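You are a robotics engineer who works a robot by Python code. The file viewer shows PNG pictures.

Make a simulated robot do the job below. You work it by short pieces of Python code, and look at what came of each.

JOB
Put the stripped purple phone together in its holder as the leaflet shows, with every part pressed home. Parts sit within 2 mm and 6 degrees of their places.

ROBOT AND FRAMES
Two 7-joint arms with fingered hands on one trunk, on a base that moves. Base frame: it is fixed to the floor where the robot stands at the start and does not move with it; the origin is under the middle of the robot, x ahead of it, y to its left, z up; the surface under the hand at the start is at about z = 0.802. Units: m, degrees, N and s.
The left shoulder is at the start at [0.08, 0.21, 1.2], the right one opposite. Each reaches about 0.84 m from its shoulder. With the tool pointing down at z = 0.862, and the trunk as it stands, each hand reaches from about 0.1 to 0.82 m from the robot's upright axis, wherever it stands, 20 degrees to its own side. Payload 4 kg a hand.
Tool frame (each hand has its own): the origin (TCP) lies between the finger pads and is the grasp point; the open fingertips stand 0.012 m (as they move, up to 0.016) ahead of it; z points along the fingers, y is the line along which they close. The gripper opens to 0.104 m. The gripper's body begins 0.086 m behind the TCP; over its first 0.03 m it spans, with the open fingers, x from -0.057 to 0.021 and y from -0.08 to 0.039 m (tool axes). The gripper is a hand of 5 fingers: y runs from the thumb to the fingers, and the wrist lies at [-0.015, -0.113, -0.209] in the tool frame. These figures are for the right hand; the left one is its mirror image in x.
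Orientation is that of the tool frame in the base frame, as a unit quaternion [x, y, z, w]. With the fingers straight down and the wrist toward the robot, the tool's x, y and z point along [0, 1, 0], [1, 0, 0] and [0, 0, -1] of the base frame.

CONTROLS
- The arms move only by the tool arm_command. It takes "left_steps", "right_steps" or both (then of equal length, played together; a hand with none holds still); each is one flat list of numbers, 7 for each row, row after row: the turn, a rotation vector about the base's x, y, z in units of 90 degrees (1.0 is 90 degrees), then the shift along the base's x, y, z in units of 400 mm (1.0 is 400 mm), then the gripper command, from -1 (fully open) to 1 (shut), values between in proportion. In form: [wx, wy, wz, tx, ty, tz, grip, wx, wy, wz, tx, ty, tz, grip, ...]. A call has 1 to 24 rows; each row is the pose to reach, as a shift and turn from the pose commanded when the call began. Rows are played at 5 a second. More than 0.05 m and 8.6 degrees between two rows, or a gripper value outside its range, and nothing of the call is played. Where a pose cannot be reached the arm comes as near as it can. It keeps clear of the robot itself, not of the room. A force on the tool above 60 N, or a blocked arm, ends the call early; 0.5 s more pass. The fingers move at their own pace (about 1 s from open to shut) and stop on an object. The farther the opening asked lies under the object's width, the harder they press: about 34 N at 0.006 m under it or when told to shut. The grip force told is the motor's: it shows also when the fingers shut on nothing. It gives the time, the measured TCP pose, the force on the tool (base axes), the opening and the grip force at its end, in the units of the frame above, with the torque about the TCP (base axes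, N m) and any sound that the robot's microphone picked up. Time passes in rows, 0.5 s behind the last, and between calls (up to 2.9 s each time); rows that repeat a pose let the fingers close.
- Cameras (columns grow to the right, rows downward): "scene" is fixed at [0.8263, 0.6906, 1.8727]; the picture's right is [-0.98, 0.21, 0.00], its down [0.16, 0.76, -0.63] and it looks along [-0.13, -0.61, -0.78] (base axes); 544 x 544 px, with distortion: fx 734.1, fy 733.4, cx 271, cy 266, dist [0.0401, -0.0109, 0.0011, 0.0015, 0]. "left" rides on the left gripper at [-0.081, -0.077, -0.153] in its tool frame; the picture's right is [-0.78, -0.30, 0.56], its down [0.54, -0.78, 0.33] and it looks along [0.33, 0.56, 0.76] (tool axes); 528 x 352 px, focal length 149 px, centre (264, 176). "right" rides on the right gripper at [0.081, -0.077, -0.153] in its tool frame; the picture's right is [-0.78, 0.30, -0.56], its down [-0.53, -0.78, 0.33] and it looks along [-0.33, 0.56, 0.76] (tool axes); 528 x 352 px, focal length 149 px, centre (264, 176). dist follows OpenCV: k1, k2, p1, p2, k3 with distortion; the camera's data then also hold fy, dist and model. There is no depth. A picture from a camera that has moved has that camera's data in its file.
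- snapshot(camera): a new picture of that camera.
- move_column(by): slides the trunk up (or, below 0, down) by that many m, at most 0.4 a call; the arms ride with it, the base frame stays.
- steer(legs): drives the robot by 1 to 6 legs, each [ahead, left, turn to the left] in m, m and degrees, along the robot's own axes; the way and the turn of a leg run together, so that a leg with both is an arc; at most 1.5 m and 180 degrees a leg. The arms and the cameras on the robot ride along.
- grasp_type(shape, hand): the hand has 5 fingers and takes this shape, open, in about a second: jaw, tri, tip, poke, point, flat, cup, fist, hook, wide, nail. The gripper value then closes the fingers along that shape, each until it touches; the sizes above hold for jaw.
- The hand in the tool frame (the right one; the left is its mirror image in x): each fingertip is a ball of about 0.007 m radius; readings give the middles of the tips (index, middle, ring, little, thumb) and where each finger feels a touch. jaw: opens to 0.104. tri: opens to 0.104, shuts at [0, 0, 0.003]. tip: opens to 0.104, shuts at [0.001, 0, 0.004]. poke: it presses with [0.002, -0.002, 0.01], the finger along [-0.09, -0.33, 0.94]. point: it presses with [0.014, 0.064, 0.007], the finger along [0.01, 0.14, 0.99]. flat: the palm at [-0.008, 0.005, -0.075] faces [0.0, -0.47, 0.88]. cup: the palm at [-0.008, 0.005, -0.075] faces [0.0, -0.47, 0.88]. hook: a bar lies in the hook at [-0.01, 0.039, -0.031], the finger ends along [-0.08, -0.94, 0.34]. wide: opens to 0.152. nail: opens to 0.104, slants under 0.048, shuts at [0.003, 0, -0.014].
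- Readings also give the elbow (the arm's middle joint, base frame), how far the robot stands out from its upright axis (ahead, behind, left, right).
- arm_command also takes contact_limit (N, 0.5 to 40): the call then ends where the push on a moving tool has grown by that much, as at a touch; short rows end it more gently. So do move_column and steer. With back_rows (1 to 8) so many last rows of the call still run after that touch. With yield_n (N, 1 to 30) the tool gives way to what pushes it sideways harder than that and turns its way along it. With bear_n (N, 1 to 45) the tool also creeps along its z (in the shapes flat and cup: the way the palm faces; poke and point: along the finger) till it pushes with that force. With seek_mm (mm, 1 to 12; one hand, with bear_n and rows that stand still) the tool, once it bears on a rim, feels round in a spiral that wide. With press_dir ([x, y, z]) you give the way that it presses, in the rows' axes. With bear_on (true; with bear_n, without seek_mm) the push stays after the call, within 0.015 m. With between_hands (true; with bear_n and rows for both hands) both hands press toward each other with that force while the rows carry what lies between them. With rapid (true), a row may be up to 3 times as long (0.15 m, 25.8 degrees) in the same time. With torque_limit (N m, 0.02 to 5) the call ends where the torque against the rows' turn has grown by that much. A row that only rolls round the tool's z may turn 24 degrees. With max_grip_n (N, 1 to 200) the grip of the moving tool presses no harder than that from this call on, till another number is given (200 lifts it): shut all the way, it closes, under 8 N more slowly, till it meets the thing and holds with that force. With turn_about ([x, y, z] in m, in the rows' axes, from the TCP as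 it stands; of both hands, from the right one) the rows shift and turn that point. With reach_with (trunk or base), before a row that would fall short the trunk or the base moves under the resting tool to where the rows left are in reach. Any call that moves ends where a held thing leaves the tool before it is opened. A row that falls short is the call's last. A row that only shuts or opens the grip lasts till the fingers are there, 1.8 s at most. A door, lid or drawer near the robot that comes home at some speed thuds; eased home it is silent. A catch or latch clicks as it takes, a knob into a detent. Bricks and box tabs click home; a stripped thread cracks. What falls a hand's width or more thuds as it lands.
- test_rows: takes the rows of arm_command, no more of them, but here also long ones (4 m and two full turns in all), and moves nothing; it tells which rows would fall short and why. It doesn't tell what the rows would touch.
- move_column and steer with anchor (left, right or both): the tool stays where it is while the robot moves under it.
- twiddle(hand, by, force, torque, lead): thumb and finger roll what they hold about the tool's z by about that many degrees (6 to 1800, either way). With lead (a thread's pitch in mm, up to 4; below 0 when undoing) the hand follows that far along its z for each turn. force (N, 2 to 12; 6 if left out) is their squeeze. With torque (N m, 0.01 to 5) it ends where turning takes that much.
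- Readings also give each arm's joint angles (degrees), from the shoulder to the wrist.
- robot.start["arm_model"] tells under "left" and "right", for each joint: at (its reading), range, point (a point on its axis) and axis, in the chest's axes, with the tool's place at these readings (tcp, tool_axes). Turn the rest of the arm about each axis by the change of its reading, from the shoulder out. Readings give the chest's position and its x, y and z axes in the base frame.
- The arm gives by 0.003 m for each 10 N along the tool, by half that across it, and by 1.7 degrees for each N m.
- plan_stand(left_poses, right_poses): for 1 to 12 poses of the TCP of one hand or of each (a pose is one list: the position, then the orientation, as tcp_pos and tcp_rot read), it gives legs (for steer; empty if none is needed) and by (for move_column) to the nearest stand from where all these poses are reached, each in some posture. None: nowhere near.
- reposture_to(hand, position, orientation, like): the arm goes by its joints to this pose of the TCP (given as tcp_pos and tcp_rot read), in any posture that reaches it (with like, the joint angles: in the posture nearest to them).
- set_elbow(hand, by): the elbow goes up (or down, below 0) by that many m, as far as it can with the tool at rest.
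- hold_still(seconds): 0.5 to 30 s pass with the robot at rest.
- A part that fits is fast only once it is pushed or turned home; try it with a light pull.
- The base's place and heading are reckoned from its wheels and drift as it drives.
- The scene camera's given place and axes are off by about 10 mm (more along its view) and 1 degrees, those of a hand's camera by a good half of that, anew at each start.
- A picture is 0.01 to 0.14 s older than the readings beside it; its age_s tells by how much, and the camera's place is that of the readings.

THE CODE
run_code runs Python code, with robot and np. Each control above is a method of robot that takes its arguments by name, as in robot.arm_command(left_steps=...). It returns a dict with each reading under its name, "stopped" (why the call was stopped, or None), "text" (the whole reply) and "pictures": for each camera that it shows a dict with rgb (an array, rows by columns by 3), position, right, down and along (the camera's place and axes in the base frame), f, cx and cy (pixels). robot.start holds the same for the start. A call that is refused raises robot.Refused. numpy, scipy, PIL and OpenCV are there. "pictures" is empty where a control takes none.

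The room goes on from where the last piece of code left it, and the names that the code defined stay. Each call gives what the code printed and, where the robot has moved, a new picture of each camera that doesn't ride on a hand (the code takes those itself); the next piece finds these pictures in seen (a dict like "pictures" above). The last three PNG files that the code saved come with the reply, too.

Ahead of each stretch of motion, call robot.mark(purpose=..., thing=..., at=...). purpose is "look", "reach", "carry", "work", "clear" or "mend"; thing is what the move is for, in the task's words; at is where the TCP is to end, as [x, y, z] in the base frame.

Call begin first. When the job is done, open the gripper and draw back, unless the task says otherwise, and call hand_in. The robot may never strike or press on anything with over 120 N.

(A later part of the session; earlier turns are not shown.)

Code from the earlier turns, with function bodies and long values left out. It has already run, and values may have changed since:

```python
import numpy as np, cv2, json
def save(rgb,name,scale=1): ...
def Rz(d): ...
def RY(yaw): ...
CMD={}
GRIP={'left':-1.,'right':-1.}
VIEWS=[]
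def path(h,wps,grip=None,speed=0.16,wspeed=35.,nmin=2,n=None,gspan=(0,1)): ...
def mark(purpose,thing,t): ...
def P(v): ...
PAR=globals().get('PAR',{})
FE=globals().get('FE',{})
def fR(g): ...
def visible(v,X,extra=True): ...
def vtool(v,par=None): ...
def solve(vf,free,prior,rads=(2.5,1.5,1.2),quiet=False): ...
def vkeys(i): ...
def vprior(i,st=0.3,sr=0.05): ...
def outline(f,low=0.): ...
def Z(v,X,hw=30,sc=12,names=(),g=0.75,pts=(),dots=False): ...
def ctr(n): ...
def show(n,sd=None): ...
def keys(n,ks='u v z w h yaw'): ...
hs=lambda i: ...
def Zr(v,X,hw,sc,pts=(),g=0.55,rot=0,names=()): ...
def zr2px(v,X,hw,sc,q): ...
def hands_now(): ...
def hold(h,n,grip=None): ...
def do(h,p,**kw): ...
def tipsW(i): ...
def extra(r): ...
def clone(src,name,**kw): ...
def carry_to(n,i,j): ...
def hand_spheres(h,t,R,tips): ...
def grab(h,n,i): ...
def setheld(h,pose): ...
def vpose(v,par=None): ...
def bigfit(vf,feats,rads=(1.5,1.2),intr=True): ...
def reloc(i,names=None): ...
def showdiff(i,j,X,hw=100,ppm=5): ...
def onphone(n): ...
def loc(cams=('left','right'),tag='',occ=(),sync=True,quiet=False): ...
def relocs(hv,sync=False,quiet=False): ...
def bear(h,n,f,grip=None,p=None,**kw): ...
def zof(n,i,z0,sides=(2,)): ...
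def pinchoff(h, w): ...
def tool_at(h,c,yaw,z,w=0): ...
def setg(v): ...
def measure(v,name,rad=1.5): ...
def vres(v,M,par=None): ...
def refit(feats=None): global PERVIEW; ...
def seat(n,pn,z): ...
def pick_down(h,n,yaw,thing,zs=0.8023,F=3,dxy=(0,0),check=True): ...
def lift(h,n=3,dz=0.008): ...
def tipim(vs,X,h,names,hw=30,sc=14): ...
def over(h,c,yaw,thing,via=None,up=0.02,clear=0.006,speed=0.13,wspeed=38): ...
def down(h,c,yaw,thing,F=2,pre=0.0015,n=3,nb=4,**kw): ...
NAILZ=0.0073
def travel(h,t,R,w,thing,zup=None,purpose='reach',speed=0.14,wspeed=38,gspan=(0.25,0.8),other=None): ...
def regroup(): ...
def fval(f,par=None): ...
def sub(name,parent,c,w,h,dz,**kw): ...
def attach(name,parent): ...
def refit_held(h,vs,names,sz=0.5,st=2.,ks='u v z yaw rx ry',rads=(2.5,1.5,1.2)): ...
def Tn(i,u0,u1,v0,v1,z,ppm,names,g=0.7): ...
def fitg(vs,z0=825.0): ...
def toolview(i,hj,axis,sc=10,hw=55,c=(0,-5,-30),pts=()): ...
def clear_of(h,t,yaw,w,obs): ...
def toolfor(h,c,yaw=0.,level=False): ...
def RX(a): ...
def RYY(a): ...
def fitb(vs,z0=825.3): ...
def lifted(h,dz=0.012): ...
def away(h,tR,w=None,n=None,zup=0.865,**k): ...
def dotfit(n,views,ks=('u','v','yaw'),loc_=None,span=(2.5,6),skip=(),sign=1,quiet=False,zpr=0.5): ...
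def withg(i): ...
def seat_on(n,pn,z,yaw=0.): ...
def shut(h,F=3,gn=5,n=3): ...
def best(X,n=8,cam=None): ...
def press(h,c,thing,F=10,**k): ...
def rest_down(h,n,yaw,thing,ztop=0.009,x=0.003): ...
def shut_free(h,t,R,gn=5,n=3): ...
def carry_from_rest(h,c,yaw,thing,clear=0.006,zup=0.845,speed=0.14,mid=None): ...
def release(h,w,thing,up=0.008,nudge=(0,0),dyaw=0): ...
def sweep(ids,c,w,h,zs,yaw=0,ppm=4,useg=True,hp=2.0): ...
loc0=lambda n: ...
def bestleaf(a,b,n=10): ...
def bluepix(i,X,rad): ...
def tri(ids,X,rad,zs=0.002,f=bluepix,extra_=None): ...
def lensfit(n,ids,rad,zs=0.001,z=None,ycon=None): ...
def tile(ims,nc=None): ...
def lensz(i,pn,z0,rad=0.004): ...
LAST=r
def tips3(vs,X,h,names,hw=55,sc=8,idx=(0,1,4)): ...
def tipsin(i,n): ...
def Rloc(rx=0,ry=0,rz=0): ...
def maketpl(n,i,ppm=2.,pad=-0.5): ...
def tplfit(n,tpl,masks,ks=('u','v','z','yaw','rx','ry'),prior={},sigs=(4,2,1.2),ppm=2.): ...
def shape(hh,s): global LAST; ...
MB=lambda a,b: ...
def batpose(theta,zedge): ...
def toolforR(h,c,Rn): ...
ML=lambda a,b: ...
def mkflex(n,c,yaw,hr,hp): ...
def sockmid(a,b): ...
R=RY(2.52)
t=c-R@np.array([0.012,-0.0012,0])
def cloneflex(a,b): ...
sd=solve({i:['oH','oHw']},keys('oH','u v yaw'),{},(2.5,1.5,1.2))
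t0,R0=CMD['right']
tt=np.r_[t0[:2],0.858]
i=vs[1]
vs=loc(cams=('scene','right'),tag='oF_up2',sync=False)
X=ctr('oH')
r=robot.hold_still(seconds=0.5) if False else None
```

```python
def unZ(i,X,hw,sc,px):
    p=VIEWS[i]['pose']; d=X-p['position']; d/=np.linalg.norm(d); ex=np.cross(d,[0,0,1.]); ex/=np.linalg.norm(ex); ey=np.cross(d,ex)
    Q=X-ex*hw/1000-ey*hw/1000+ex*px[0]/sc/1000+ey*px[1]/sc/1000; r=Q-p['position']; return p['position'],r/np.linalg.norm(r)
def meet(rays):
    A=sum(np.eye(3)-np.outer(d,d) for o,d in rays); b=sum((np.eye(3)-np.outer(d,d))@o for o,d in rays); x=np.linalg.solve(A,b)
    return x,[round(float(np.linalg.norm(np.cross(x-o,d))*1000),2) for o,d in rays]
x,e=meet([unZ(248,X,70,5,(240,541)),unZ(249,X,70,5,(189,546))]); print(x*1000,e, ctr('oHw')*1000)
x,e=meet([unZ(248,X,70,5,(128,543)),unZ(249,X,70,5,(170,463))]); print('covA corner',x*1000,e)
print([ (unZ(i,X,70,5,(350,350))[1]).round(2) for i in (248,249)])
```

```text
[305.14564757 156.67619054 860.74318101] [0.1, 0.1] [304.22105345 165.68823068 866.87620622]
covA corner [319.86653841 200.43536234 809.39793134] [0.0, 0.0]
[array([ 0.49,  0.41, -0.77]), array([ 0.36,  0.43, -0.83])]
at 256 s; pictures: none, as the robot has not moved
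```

```python
c,yw=sockmid('bS1','gS1'); c[2]=0.8289
t,R=toolfor('left',c,yw); mark('carry','brown flex cable',t)
t0,R0=CMD['left']
r=do('left',[(t0+[du,0,dz],R0,GRIP['left']) for du,dz in ((0,0.002),(0,0.006),(0,0.012),(0.001,0.019),(0.003,0.026),(0.006,0.031),(0.009,0.034))])
print(r.get('left_touch'),r['left_fingertips'][0],r['left_fingertips'][4])
vs=loc(tag='bF_up'); i=vs[0]; print(vs); setheld('left',vtool(VIEWS[i]))
save(Zr(i,ctr('bH'),55,8,names=['bH','bHw','bHs']),'a.png')
save(Zr(vs[1],ctr('oH'),55,8,names=['oH','oHw','oHs']),'b.png')
```

```text
[257.5] left read [ 76.6  59.8 830.6] [-0.3 -0.1  1.2] cmd [ 75.2  59.8 830.3] [-0.3 -0.2  1.3] F [-0.6  0.   0.2] w 0.0 gf 5.3 stopped None {'left_touch': [[-0.0025, -0.0009, -0.0102], None, None, None, [-0.0047, -0.0052, -0.0092]]}
[[-0.0025, -0.0009, -0.0102], None, None, None, [-0.0047, -0.0052, -0.0092]] [-0.0054, 0.0027, -0.0131] [-0.0035, -0.0078, -0.0153]
view 250 left: tool [ 75.84  59.15 830.17] [-0.2  -0.15  1.24] minus cmd [ 0.63 -0.68 -0.14] d [-0.99 -0.92 -0.09  0.07 -0.03  0.03] n 204 res 0.08
view 251 right: tool [365.12 171.15 858.88] [-0.15 -0.08  2.52] minus cmd [-0.2  -0.11 -0.27] d [ 0.4  -0.15  0.61 -0.02 -0.05 -0.06] n 179 res 0.07
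phone shift [ 0.28  0.21 -0.12]
[250, 251]
at 258 s; pictures: scene, a.png, b.png
```

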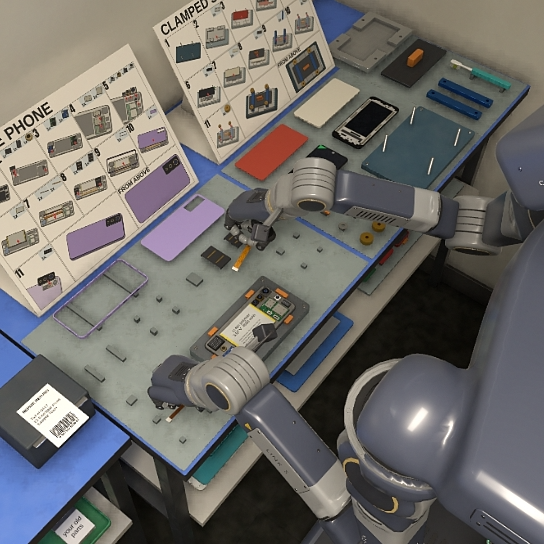

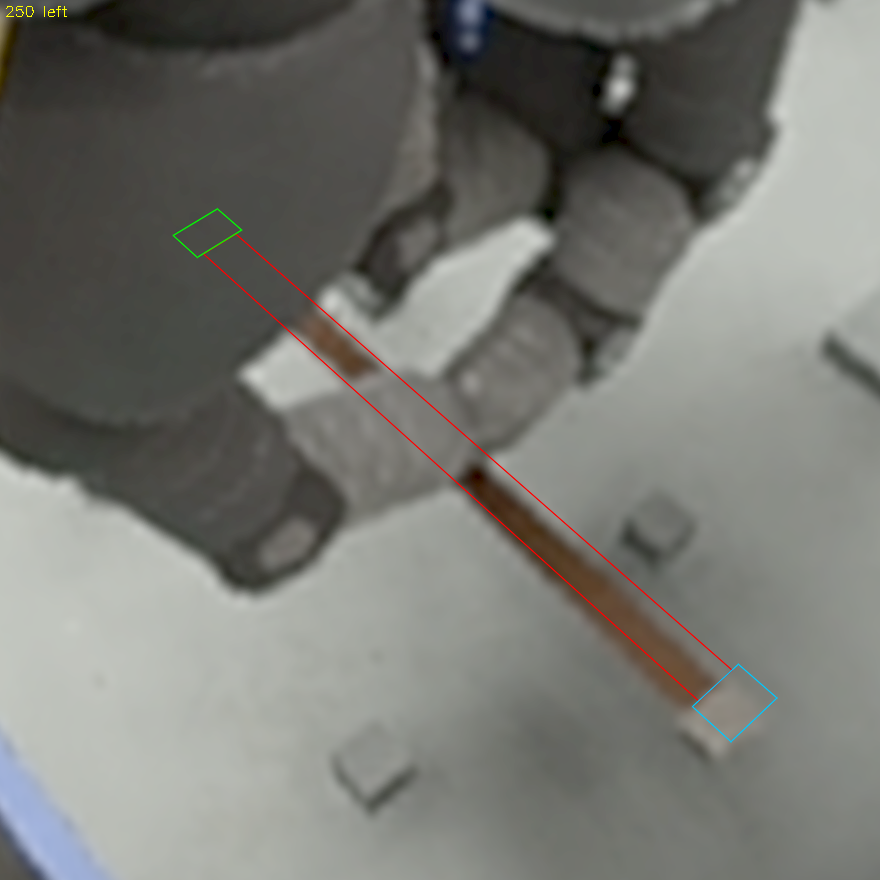

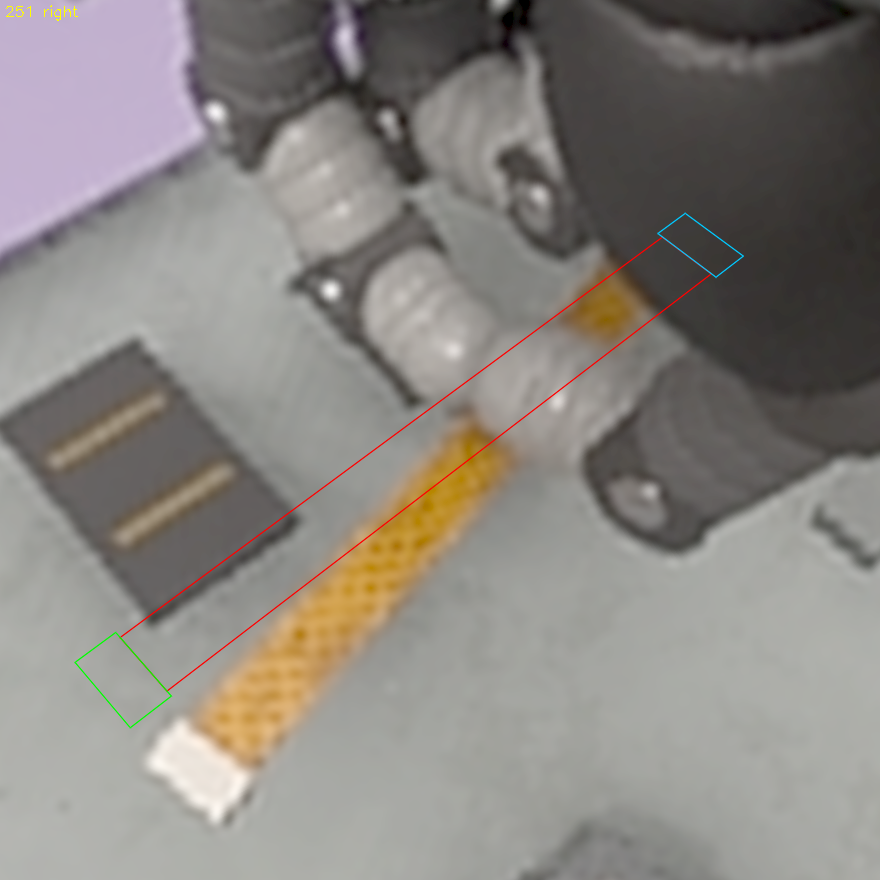

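```python
t0,R0=CMD['right']; tt=np.array([0.378,0.162,0.7968])
mark('mend','orange flex cable',tt)
p=path('right',[(np.r_[tt[:2]*.85+t0[:2]*.15,0.818],R0),(tt,R0)],n=9)
r=do('right',p)
print(r.get('right_touch'),r['right_fingertips'][0],r['right_fingertips'][4])
vs=loc(tag='oF_setdown'); i=vs[1]; print(vs); setheld('right',vtool(VIEWS[i])); 
save(Zr(vs[0],ctr('bH'),55,8,names=['bH','bHw','bHs']),'a.png')
save(Zr(vs[1],ctr('oH'),55,8,names=['oH','oHw','oHs']),'b.png')
```

```text
[259.7] right read [377.8 161.1 798. ] [-0.1 -0.1  2.5] cmd [378.  162.  796.8] [-0.1 -0.1  2.5] F [-0.6 -0.7  0.1] w 0.0002 gf 4.7 stopped None {'left_touch': [[-0.0022, -0.0008, -0.0105], None, None, None, [-0.0051, -0.0046, -0.01]]}
None [0.0044, 0.004, -0.014] [0.0015, -0.0084, -0.0166]
view 252 left: tool [ 75.44  59.18 829.99] [-0.22 -0.18  1.27] minus cmd [-0.4   0.03 -0.18] d [-0.95 -0.9  -0.06  0.06 -0.05 -0.01] n 204 res 0.08
view 253 right: tool [378.56 161.55 797.46] [-0.04 -0.07  2.51] minus cmd [ 0.56 -0.45  0.66] d [ 0.2  -0.31 -0.49  0.11 -0.03 -0.03] n 184 res 0.08
phone shift [ 0.32  0.23 -0.1 ]
[252, 253]
at 260 s; pictures: scene, a.png, b.png
```

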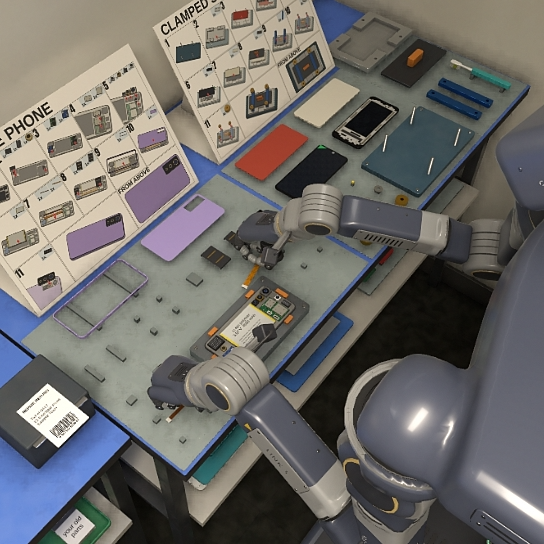

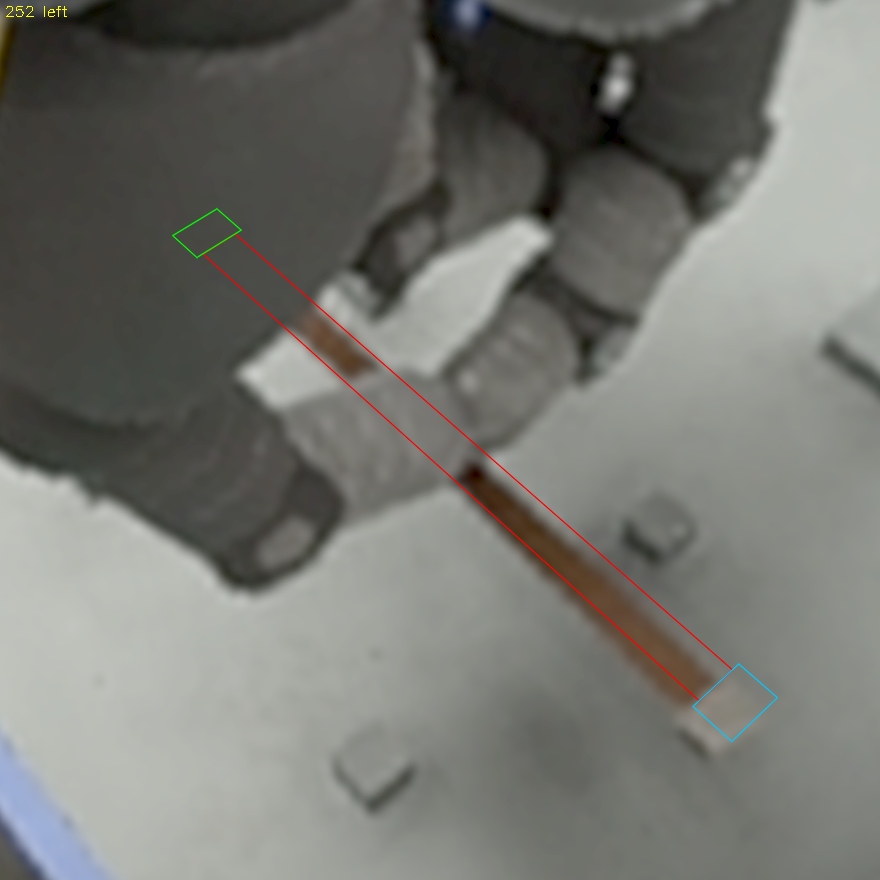

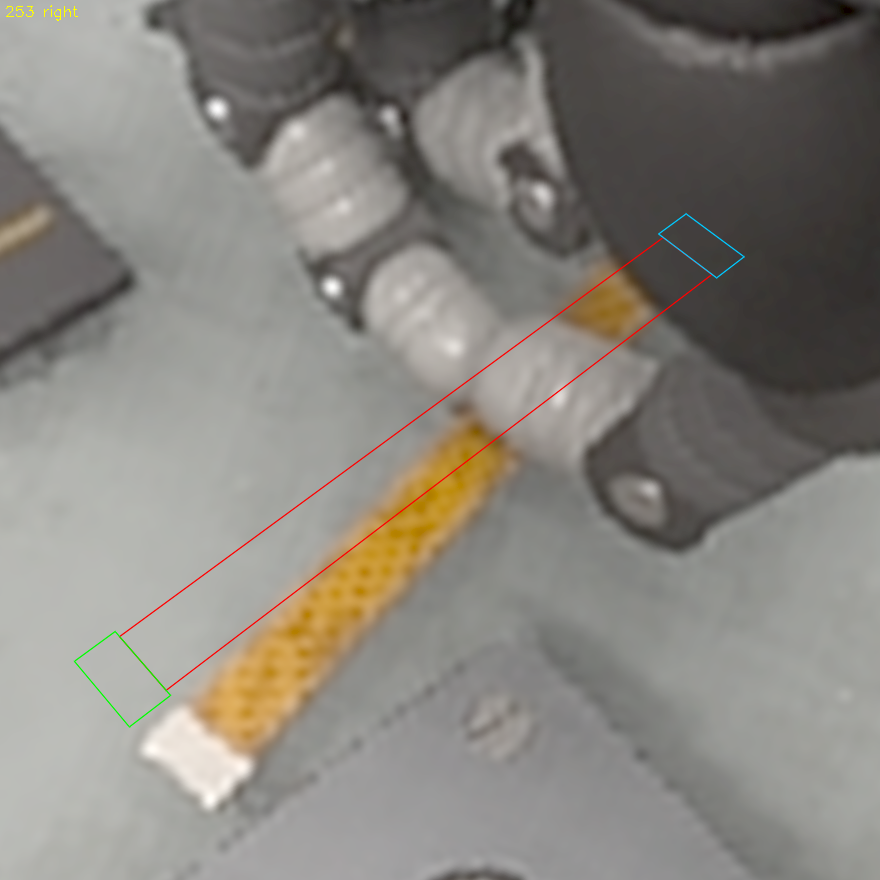

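```python
setheld('left',vtool(VIEWS[252])); PAR['bH.yaw']-=2; PAR['bH.v']-=0.8
g=fval(FE['bH'])
sd=solve({252:['bH','bHs']},keys('bH','u v yaw'),{},(2.5,1.5,1.2)); show('bH',sd); grab('left','bH',252)
c,yw=sockmid('bS1','gS1'); c[2]=0.8289
t0,R0=CMD['left']; t,R=toolfor('left',c+[0,0,0.006],yw)
vs=over('left',c,yw,'brown flex cable',via=[(np.r_[t0[:2]*.7+t[:2]*.3,0.835],R0),(np.r_[t0[:2]*.15+t[:2]*.85,0.833],R)],speed=0.10)
print(LAST.get('left_touch'))
save(Zr(vs[0],ctr('bH'),55,8,names=['bH','bHw','bHs','gS1']),'a.png')
save(Zr(vs[1],ctr('bH'),55,8,names=['bH','bHw','bHs','gS1']),'b.png')
```

```text
fit {252: (34, 0.2)}
bH u=78.21±0.16 v=56.82±0.36 w=91.00 h=5.60 z=838.57 yaw=-1.64±0.57 t=0.00 rx=0.05 ry=0.01
in hand [-2.74 -2.46 -8.57] yaw -2.91
[261.8] left read [240.2  68.7 827.9] [-0.3  0.1  3. ] cmd [239.6  67.3 826.3] [-0.  -0.   3.1] F [ 0.1  0.1 -0.1] w 0.0 gf 4.7 stopped None {'left_touch': [[-0.0038, -0.0013, -0.0103], None, None, None, [-0.0051, -0.005, -0.0096]]}
view 254 left: tool [240.95  68.26 826.97] [-0.3   0.16  2.93] minus cmd [1.32 1.   0.64] d [-0.25 -0.72  0.35  0.05 -0.    0.03] n 209 res 0.08
view 255 right: tool [378.8  161.54 797.57] [ 0.01 -0.02  2.53] minus cmd [ 0.24 -0.    0.11] d [ 0.2  -0.36 -0.47  0.14 -0.   -0.01] n 160 res 0.09
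phone shift [ 0.4   0.17 -0.13]
bH u=243.83 v=65.99 w=91.00 h=5.60 z=835.54 yaw=0.01 t=0.00 rx=-0.04 ry=0.35
[[-0.0038, -0.0013, -0.0103], None, None, None, [-0.0051, -0.005, -0.0096]]
at 262 s; pictures: scene, a.png, b.png
```

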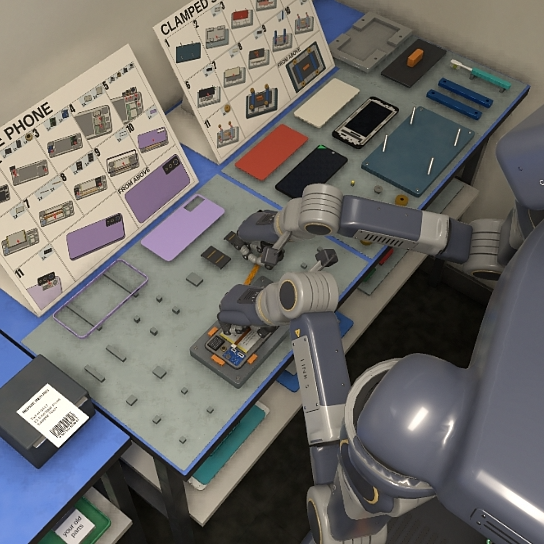

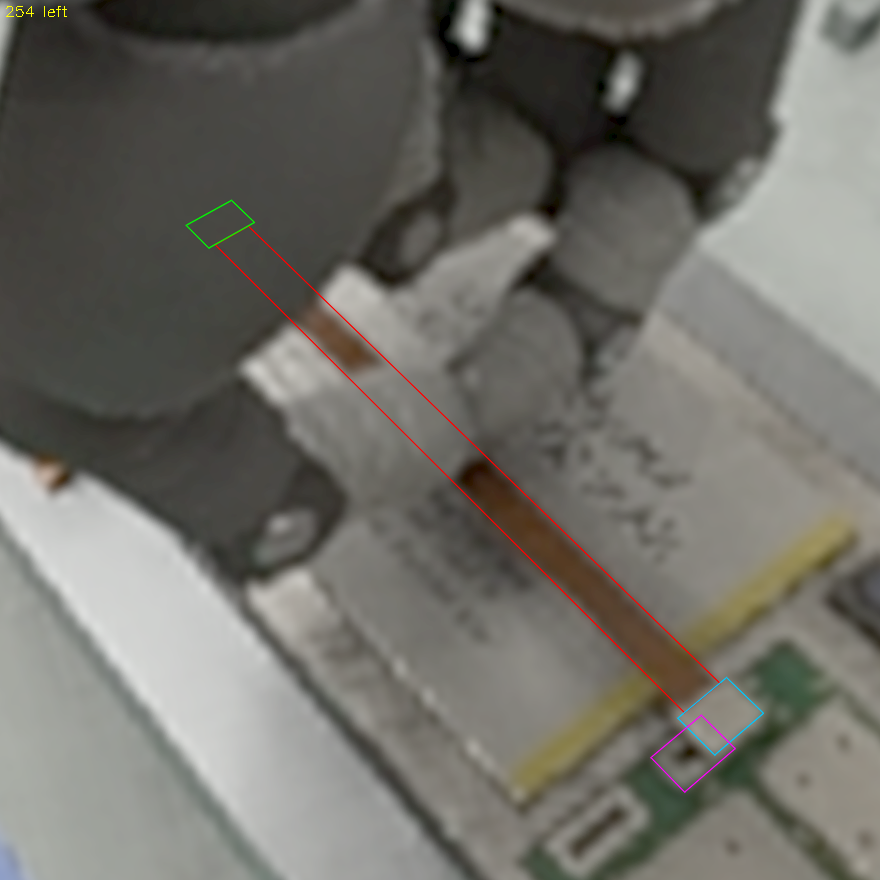

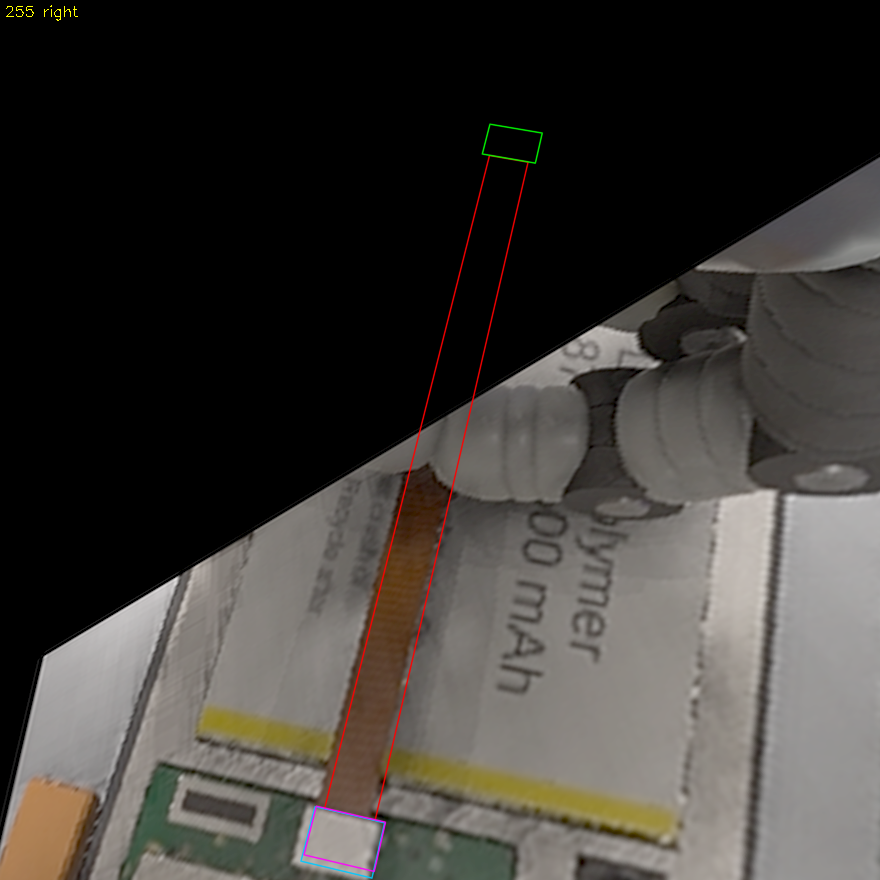

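```python
for i in (254,255): VIEWS[i]['occ']=[o for o in VIEWS[i]['occ'] if o!='bH']
FE['bHs']['sides']=(0,1,2,3)
g=fval(FE['bH'])
sd=solve({254:['bH'],255:['bH','bHs']},keys('bH','u v z yaw rx ry'),{'bH.z':(g['z']+0.7,1.),'bH.rx':(0,8),'bH.ry':(0,4)},(2.5,1.5,1.2)); show('bH',sd); show('bHs'); show('bHw'); grab('left','bH',254)
save(np.hstack([Zr(i,ctr('bH')+[0.025,0,0],32,11,names=['bH','bHw','bHs']) for i in (254,255)]),'a.png')
show('gS1'); show('bS1')
```

```text
fit {254: (15, 0.13), 255: (29, 0.22)}
bH u=244.25±0.08 v=65.52±0.09 w=91.00 h=5.60 z=835.86±0.56 yaw=-0.13±0.14 t=0.00 rx=-7.36±3.77 ry=-1.37±1.25
bHs u=292.54 v=65.49 w=5.60 h=7.70 z=837.07 yaw=-0.13 t=0.00 rx=-7.36 ry=-1.37
bHw u=195.97 v=65.56 w=5.60 h=7.70 z=834.76 yaw=-0.13 t=0.00 rx=-7.36 ry=-1.37
in hand [-3.14 -2.96 -8.89] yaw -3.06
gS1 u=290.97 v=65.03 w=5.46 h=8.32 z=824.67 yaw=0.04 t=0.00
bS1 u=194.16 v=64.78 w=5.78 h=8.46 z=825.15 yaw=0.03 t=0.00
at 262 s; pictures: a.png
```

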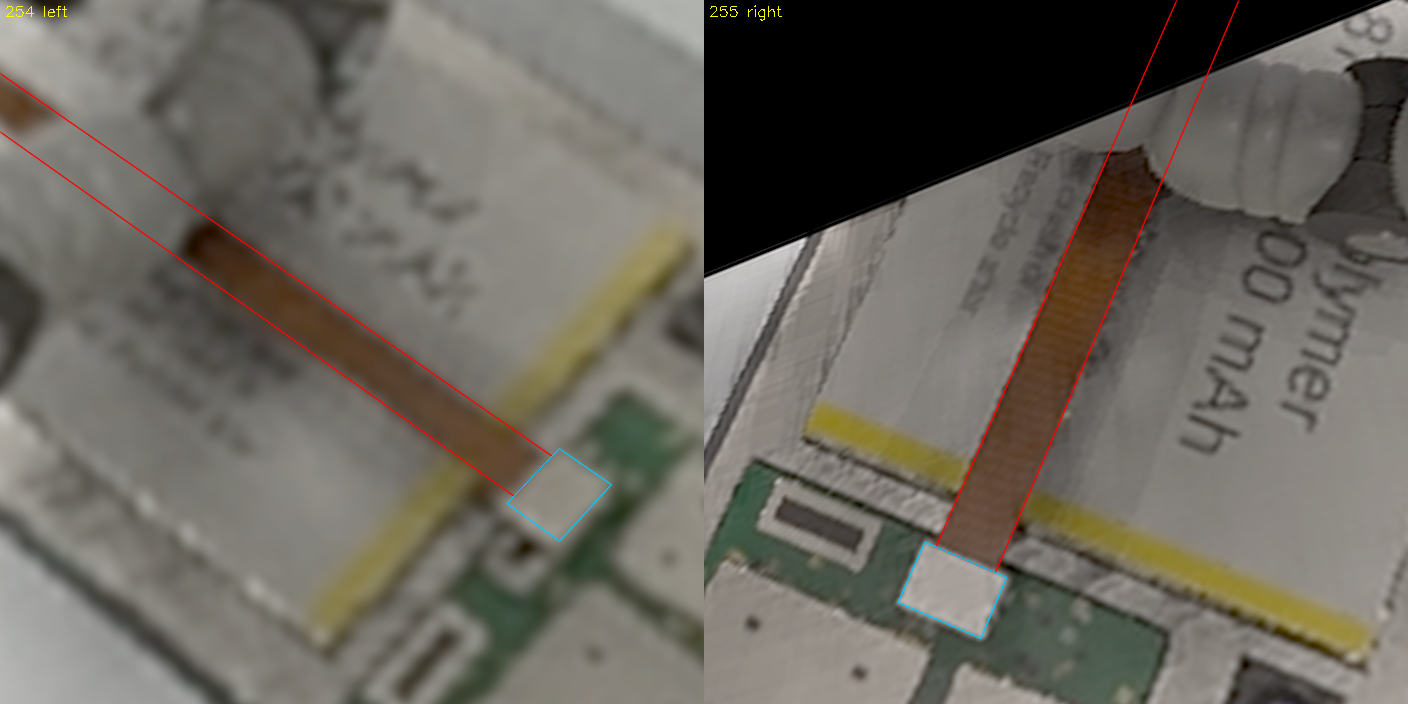

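```python
c,yw=sockmid('bS1','gS1'); c[2]=0.8289; c[1]+=0.00015
vs=down('left',c,yw,'brown flex cable',F=1,n=3,nb=4)
for i in vs: VIEWS[i]['occ']=[o for o in VIEWS[i]['occ'] if o!='bH']
g=fval(FE['bH']); print(vs,LAST.get('left_touch'),LAST.get('heard'))
sd=solve({vs[0]:['bH'],vs[1]:['bH','bHs']},keys('bH','u v z yaw rx ry'),{'bH.z':(g['z'],1.),'bH.rx':(0,8),'bH.ry':(0,2)},(2.5,1.5,1.2)); show('bH',sd); show('bHs'); show('bHw'); show('gS1'); show('bS1')
save(np.hstack([Zr(i,ctr('bH')+[0.025,0,0],32,11,names=['bH','bHw','bHs','gS1']) for i in vs]),'a.png')
```

```text
[263.4] left read [239.6  67.6 820.3] [ 0.5 -0.1  3.4] cmd [239.3  67.8 821.5] [ 0.  -0.   3.2] F [-0.6  0.   2.3] w 0.0 gf 5.0 stopped None {'left_mean force': [-0.29, 0.2, 1.6], 'left_touch': [[-0.0041, 0.0, -0.0094], None, None, None, [-0.0048, -0.0054, -0.0102]], 'right_mean force': [-0.02, 0.12, 0.14]}
[-0.0054, 0.0027, -0.0131] [-0.0035, -0.0078, -0.0153]
view 256 left: tool [238.88  67.63 820.29] [0.42 0.   3.36] minus cmd [-0.39 -0.2   0.64] d [-0.25  0.16  0.06  0.04  0.04 -0.  ] n 207 res 0.08
view 257 right: tool [378.82 161.39 797.54] [ 0.01 -0.    2.54] minus cmd [ 0.02 -0.15 -0.03] d [ 0.18 -0.34 -0.49  0.13 -0.04 -0.  ] n 163 res 0.09
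phone shift [ 0.35  0.17 -0.12]
bH u=242.19 v=64.80 w=91.00 h=5.60 z=829.16 yaw=0.37 t=0.00 rx=-6.64 ry=-1.50
to go [ 0.38  0.25 -0.26]
[256, 257] [[-0.0041, 0.0, -0.0094], None, None, None, [-0.0048, -0.0054, -0.0102]] None
fit {256: (8, 0.2), 257: (29, 0.15)}
bH u=242.11±0.06 v=64.89±0.10 w=91.00 h=5.60 z=829.86±0.59 yaw=0.00±0.14 t=0.00 rx=-7.45±5.00 ry=0.10±1.14
bHs u=290.41 v=64.89 w=5.60 h=7.70 z=829.83 yaw=0.00 t=0.00 rx=-7.45 ry=0.10
bHw u=193.81 v=64.90 w=5.60 h=7.70 z=829.99 yaw=0.00 t=0.00 rx=-7.45 ry=0.10
gS1 u=290.92 v=65.04 w=5.46 h=8.32 z=824.67 yaw=0.05 t=0.00
bS1 u=194.11 v=64.77 w=5.78 h=8.46 z=825.15 yaw=0.04 t=0.00
at 263 s; pictures: scene, a.png
```

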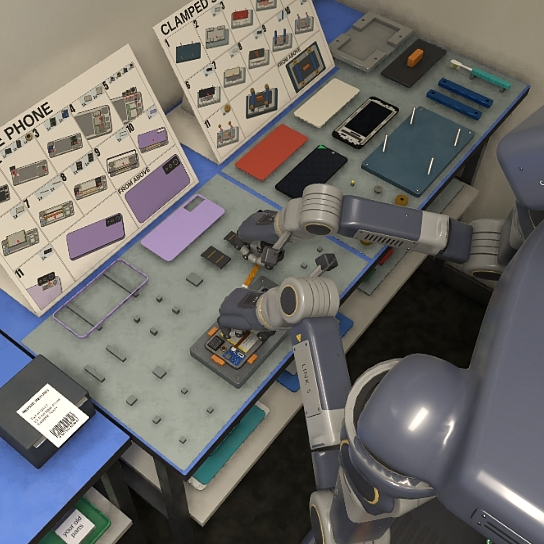

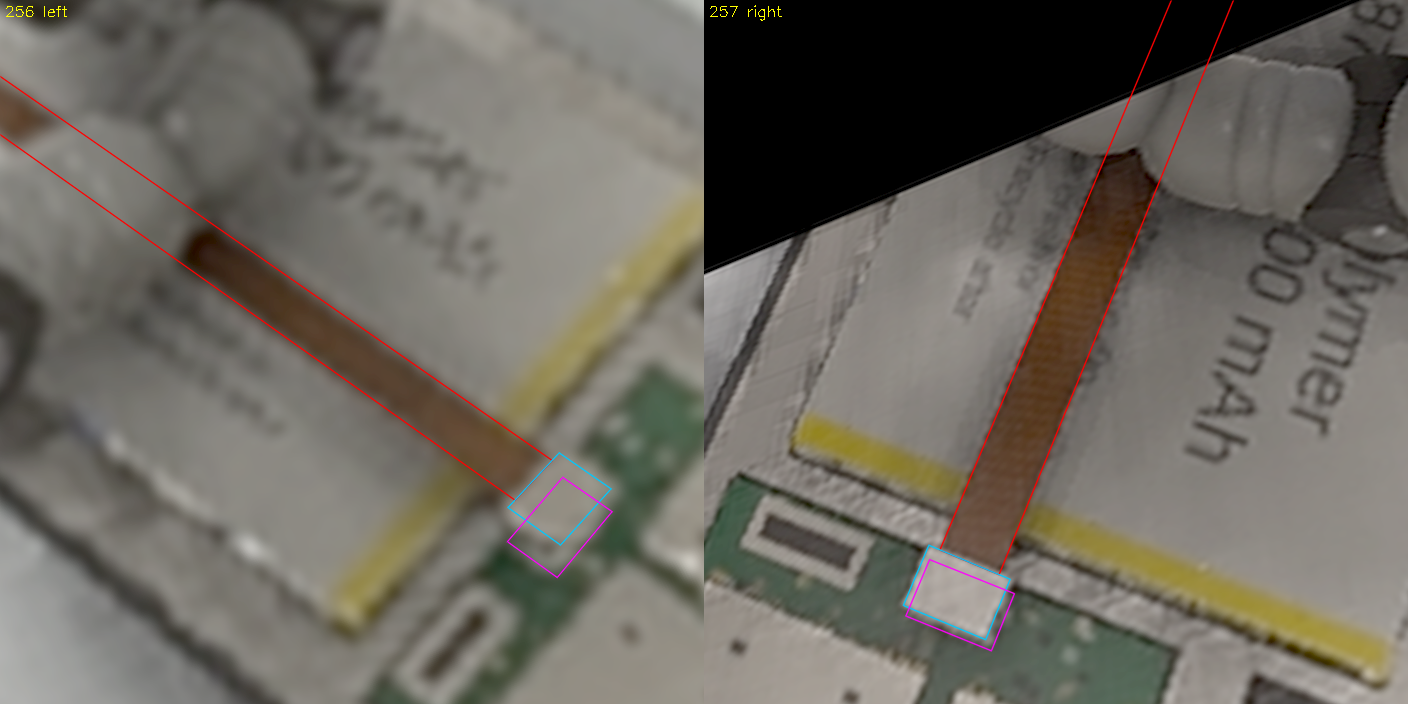

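```python
vs=release('left',0.011,'brown flex cable',up=0.007,nudge=(0.4,0.05),dyaw=0)
for i in vs: VIEWS[i]['occ']=[o for o in VIEWS[i]['occ'] if o!='bH']
print(vs,LAST.get('left_touch'),LAST.get('heard'))
save(np.hstack([Zr(i,ctr('bH')+[0.025,0,0],32,11,names=['bH','bHw','bHs','gS1']) for i in vs]),'b.png')
PAR['bH.z']=828.8; PAR['bH.rx']=0; PAR['bH.ry']=0
sd=solve({vs[0]:['bH'],vs[1]:['bH','bHs']},keys('bH','u v z yaw rx ry'),{'bH.z':(828.8,1.),'bH.rx':(0,8),'bH.ry':(0,2)},(2.5,1.5,1.2)); show('bH',sd); show('bHs'); show('bHw'); show('gS1'); show('bS1')
save(np.hstack([Zr(i,ctr('bH')+[0.025,0,0],32,11,names=['bH','bHw','bHs','gS1']) for i in vs]),'a.png')
```

```text
[265.3] left read [237.3  66.5 826.1] [0.3 0.  3.5] cmd [239.3  67.7 826.6] [0.4 0.  3.4] F [-0.1 -0.2  0.8] w 0.0129 gf 0.0 stopped None {}
view 258 left: tool [239.11  67.5  827.08] [0.34 0.03 3.39] minus cmd [-0.17 -0.19  0.43] d [ 0.36  0.65 -0.06  0.06  0.02 -0.01] n 208 res 0.07
view 259 right: tool [378.74 161.51 797.58] [ 0.03 -0.01  2.55] minus cmd [-0.06 -0.03  0.01] d [ 0.18 -0.35 -0.45  0.14 -0.05 -0.  ] n 164 res 0.1
phone shift [ 0.38  0.16 -0.12]
[258, 259] None None
fit {258: (25, 0.11), 259: (36, 0.11)}
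bH u=242.89±0.06 v=67.04±0.05 w=91.00 h=5.60 z=828.88±0.27 yaw=-2.21±0.10 t=0.00 rx=-13.55±2.32 ry=-0.93±0.71
bHs u=291.16 v=65.29 w=5.60 h=7.70 z=829.70 yaw=-2.21 t=0.00 rx=-13.55 ry=-0.93
bHw u=194.63 v=68.82 w=5.60 h=7.70 z=828.16 yaw=-2.21 t=0.00 rx=-13.55 ry=-0.93
gS1 u=290.96 v=65.03 w=5.46 h=8.32 z=824.67 yaw=0.06 t=0.00
bS1 u=194.15 v=64.76 w=5.78 h=8.46 z=825.15 yaw=0.04 t=0.00
at 265 s; pictures: scene, b.png, a.png
```

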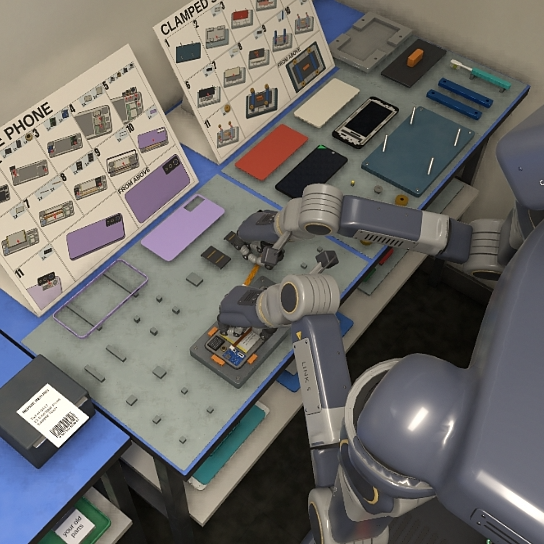

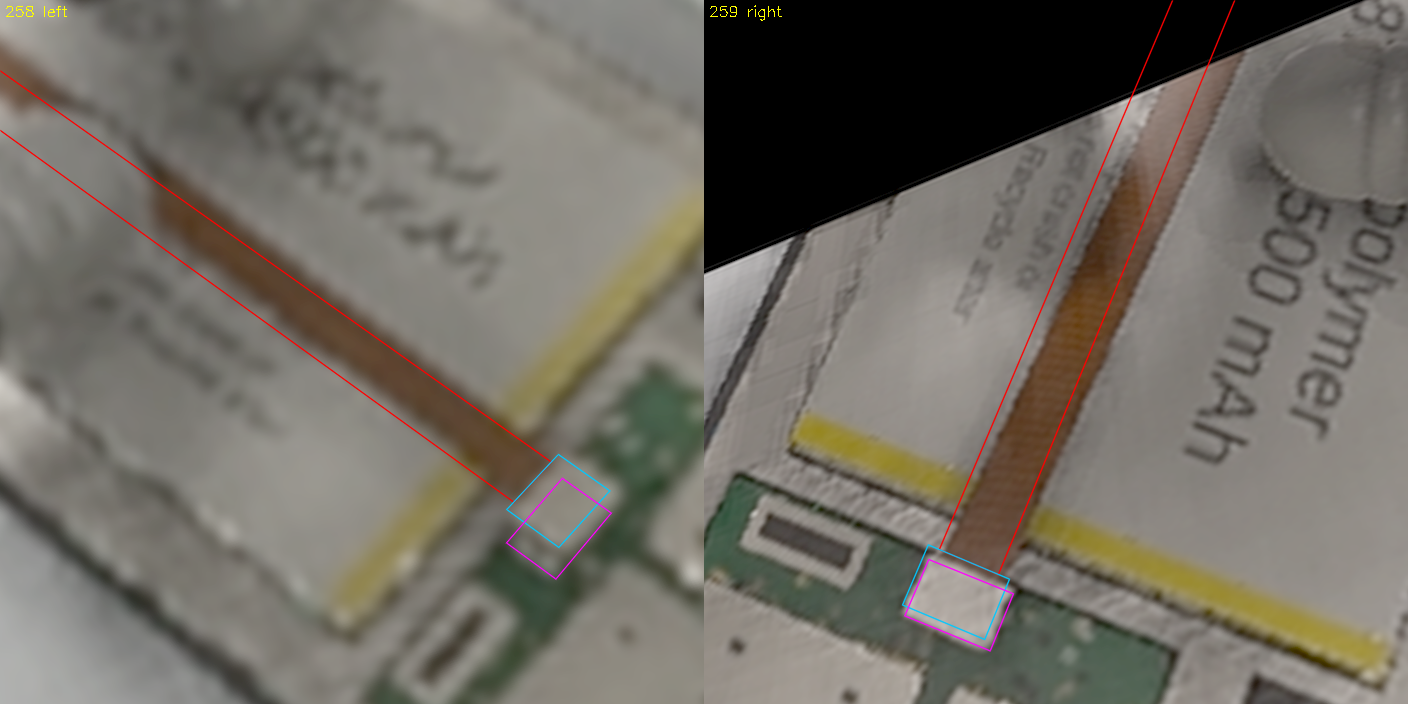

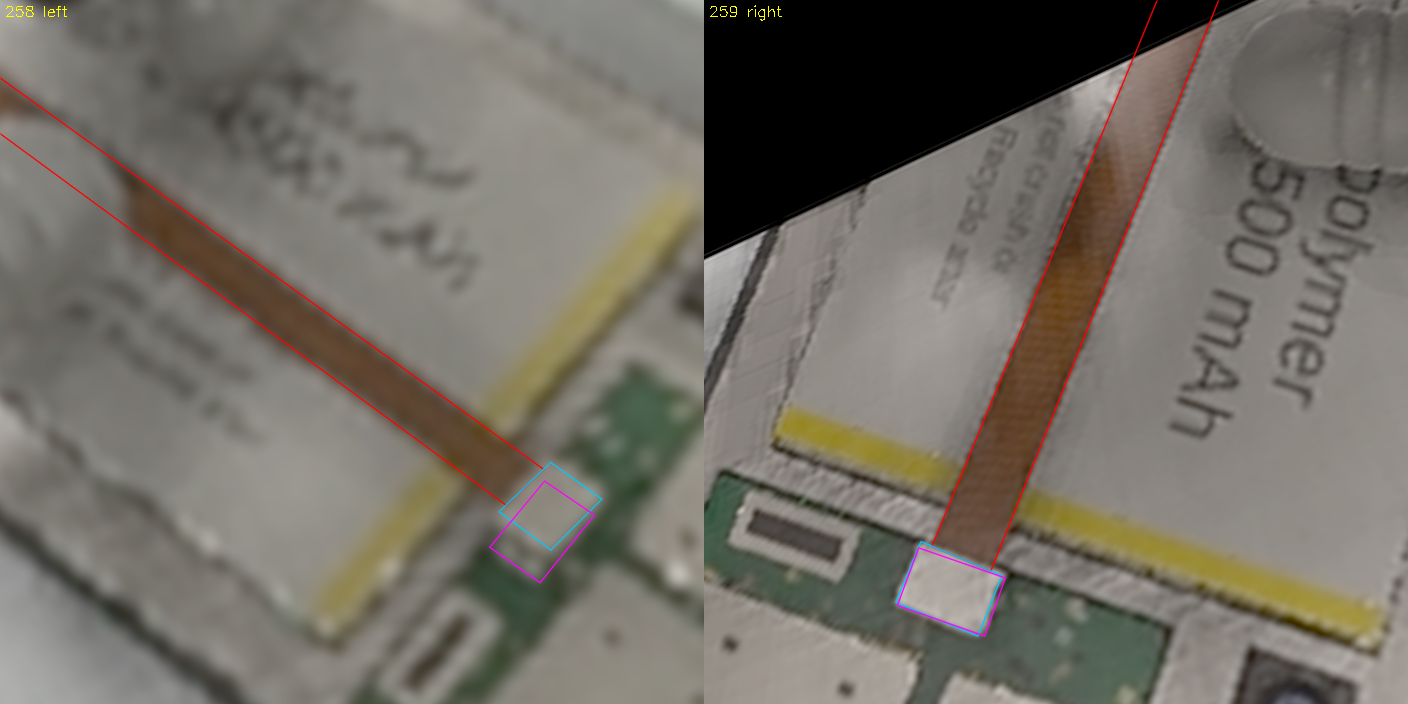

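```python
g=fval(FE['bH']); pc=ctr('bH')+Rz(g['yaw'])@[-0.020,0,0]; pc[2]=0.8287
R=RY(1.0); off=np.array([-0.004,0.001,0]); t=pc-R@off-[0,0,NAILZ-0.0025]; print(NAILZ,t*1000)
mark('mend','brown flex cable',t-[0,0,0.0025])
t0,R0=CMD['left']
p=path('left',[(np.r_[t[:2]*.75+t0[:2]*.25,t0[2]-0.0005],R),(t,R)],1.0,n=5,gspan=(0,0.6))
do('left',p+[p[-1]]); r=bear('left',5,1); print(r.get('left_touch'),r.get('heard'),r['left_fingertips'][0],r['left_fingertips'][4])
vs=loc(tag='bH_touch',sync=False); print(vs)
CMD['left']=(np.r_[vtool(VIEWS[vs[0]])[0][:2],CMD['left'][0][2]],vtool(VIEWS[vs[0]])[1])
sd=solve({vs[0]:['bH'],vs[1]:['bH','bHs']},keys('bH','u v z yaw rx ry'),{'bH.z':(828.8,1.),'bH.rx':(0,8),'bH.ry':(0,2)},(2.5,1.5,1.2)); show('bH',sd); show('bHs'); show('bHw')
save(np.hstack([Zr(i,ctr('bH')+[0.015,0,0],42,8,names=['bH','bHw','bHs','gS1']) for i in vs]),'a.png')
```

```text
0.0073 [218.92728962  66.74187923 823.9       ]
[267.0] left read [218.4  68.1 822.4] [-0.  -0.1  1.1] cmd [218.9  66.7 823.9] [ 0. -0.  1.] F [-0.4  0.1  0. ] w 0.0003 gf 5.2 stopped None {}
[268.2] left read [219.1  67.  821.9] [-0.  -0.1  1.1] cmd [218.9  66.7 823.9] [ 0. -0.  1.] F [-0.2  0.4 -0.4] w 0.0003 gf 5.2 stopped None {'left_mean force': [0.04, 0.05, -0.08], 'right_mean force': [-0.01, -0.17, 0.26]}
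None None [-0.0045, 0.0027, -0.014] [-0.0021, -0.0071, -0.014]
view 260 left: tool [219.05  67.09 821.62] [-0.14 -0.04  1.1 ] minus cmd [ 0.13  0.35 -0.78] d [-0.34 -0.62 -0.71 -0.02  0.04  0.04] n 187 res 0.07
view 261 right: tool [378.71 161.54 797.55] [ 0.02 -0.03  2.56] minus cmd [-0.03  0.02 -0.03] d [ 0.17 -0.29 -0.49  0.16 -0.01  0.01] n 169 res 0.09
phone shift [ 0.38  0.14 -0.09]
[260, 261]
fit {260: (21, 0.24), 261: (37, 0.15)}
bH u=242.87±0.05 v=67.11±0.05 w=91.00 h=5.60 z=829.10±0.37 yaw=-2.24±0.08 t=0.00 rx=-11.45±2.71 ry=-0.28±0.79
bHs u=291.13 v=65.25 w=5.60 h=7.70 z=829.39 yaw=-2.24 t=0.00 rx=-11.45 ry=-0.28
bHw u=194.61 v=68.99 w=5.60 h=7.70 z=828.92 yaw=-2.24 t=0.00 rx=-11.45 ry=-0.28
at 268 s; pictures: scene, a.png
```

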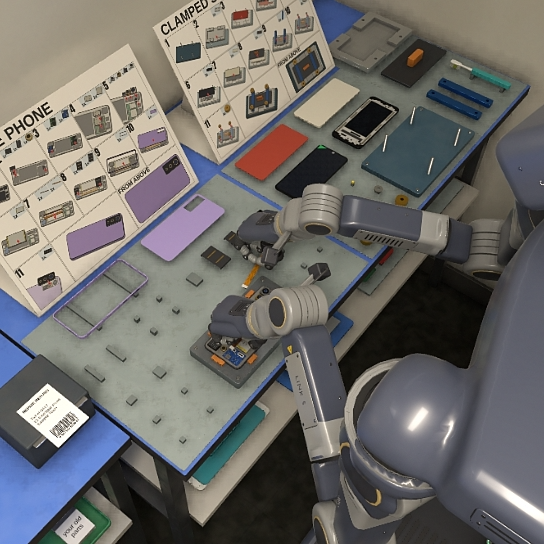

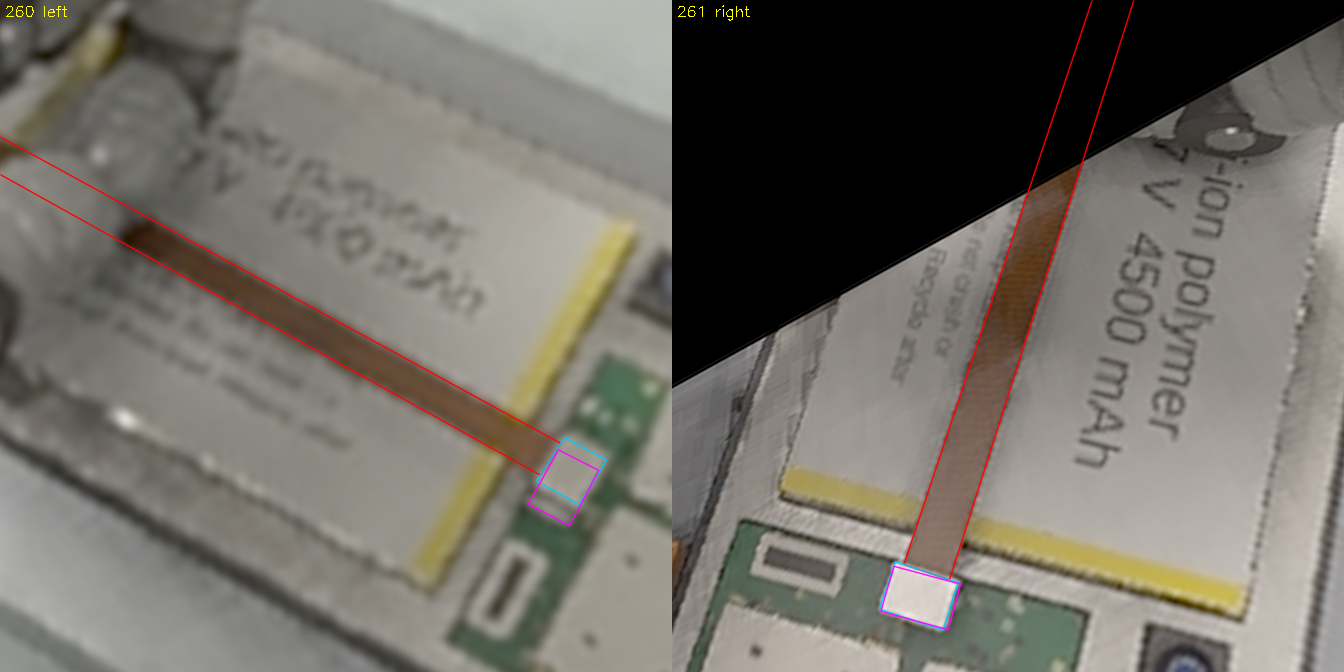

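```python
def swing(h,n,ctarget,ywt,F=1.2,n0=3,n1=4,n2=1,frac=1.0):
    g=fval(FE[n]); c0=ctr(n); t0,R0=CMD[h]; da=(ywt-g['yaw'])*frac; dc=(np.asarray(ctarget)-c0)*frac; dc[2]=0
    p=[(t0,R0,GRIP[h])]*n0
    for k in range(1,n1+1):
        s=k/n1; Q=Rz(da*s); t=c0+dc*s+Q@(t0-c0); t[2]=t0[2]; p.append((t,Q@R0,GRIP[h]))
    p+=[p[-1]]*n2; print('swing',da,(p[-1][0]-t0)*1000)
    return bear(h,0,F,p=p)
c,yw=sockmid('bS1','gS1')
mark('mend','brown flex cable',CMD['left'][0]+[0,-0.003,-0.001])
r=swing('left','bH',c,yw); print(r.get('left_touch'),r.get('heard'))
vs=loc(tag='bH_swung',sync=False); print(vs)
CMD['left']=(np.r_[vtool(VIEWS[vs[0]])[0][:2],CMD['left'][0][2]],vtool(VIEWS[vs[0]])[1])
PAR['bH.v']=65.6; PAR['bH.yaw']=-0.5; PAR['bH.rx']=-5
sd=solve({vs[0]:['bH'],vs[1]:['bH','bHs']},keys('bH','u v z yaw rx ry'),{'bH.z':(828.8,1.),'bH.rx':(0,8),'bH.ry':(0,2)},(3,2.5,1.5,1.2)); show('bH',sd); show('bHs'); show('bHw'); show('gS1'); show('bS1')
save(np.hstack([Zr(i,ctr('bH')+[0.015,0,0],42,8,names=['bH','bHw','bHs','gS1']) for i in vs]),'a.png')
```

```text
swing 2.4428702226296646 [-0.29313952 -3.2585348   0.        ]
[270.0] left read [218.2  65.5 821. ] [-0.  -0.1  3.4] cmd [218.8  63.8 822.4] [-0.1 -0.   3.5] F [ 0.6 -0.1  1.5] w 0.0003 gf 5.3 stopped None {}
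None None
view 262 left: tool [218.7   64.57 821.13] [-0.05 -0.09  3.16] minus cmd [-0.06  0.73  0.38] d [ 0.14 -0.53  0.02  0.05  0.04 -0.12] n 194 res 0.08
view 263 right: tool [378.71 161.53 797.58] [-0.   -0.03  2.54] minus cmd [-0.03  0.02 -0.  ] d [ 0.17 -0.3  -0.46  0.13 -0.01 -0.01] n 168 res 0.09
phone shift [ 0.35  0.19 -0.12]
[262, 263]
fit {262: (26, 0.15), 263: (33, 0.15)}
bH u=242.46±0.06 v=65.26±0.05 w=91.00 h=5.60 z=828.91±0.27 yaw=-1.12±0.08 t=0.00 rx=-14.03±2.14 ry=-0.61±0.63
bHs u=290.75 v=64.39 w=5.60 h=7.70 z=829.46 yaw=-1.12 t=0.00 rx=-14.03 ry=-0.61
bHw u=194.17 v=66.15 w=5.60 h=7.70 z=828.45 yaw=-1.12 t=0.00 rx=-14.03 ry=-0.61
gS1 u=290.92 v=65.06 w=5.46 h=8.32 z=824.67 yaw=0.06 t=0.00
bS1 u=194.11 v=64.78 w=5.78 h=8.46 z=825.15 yaw=0.05 t=0.00
at 270 s; pictures: scene, a.png
```

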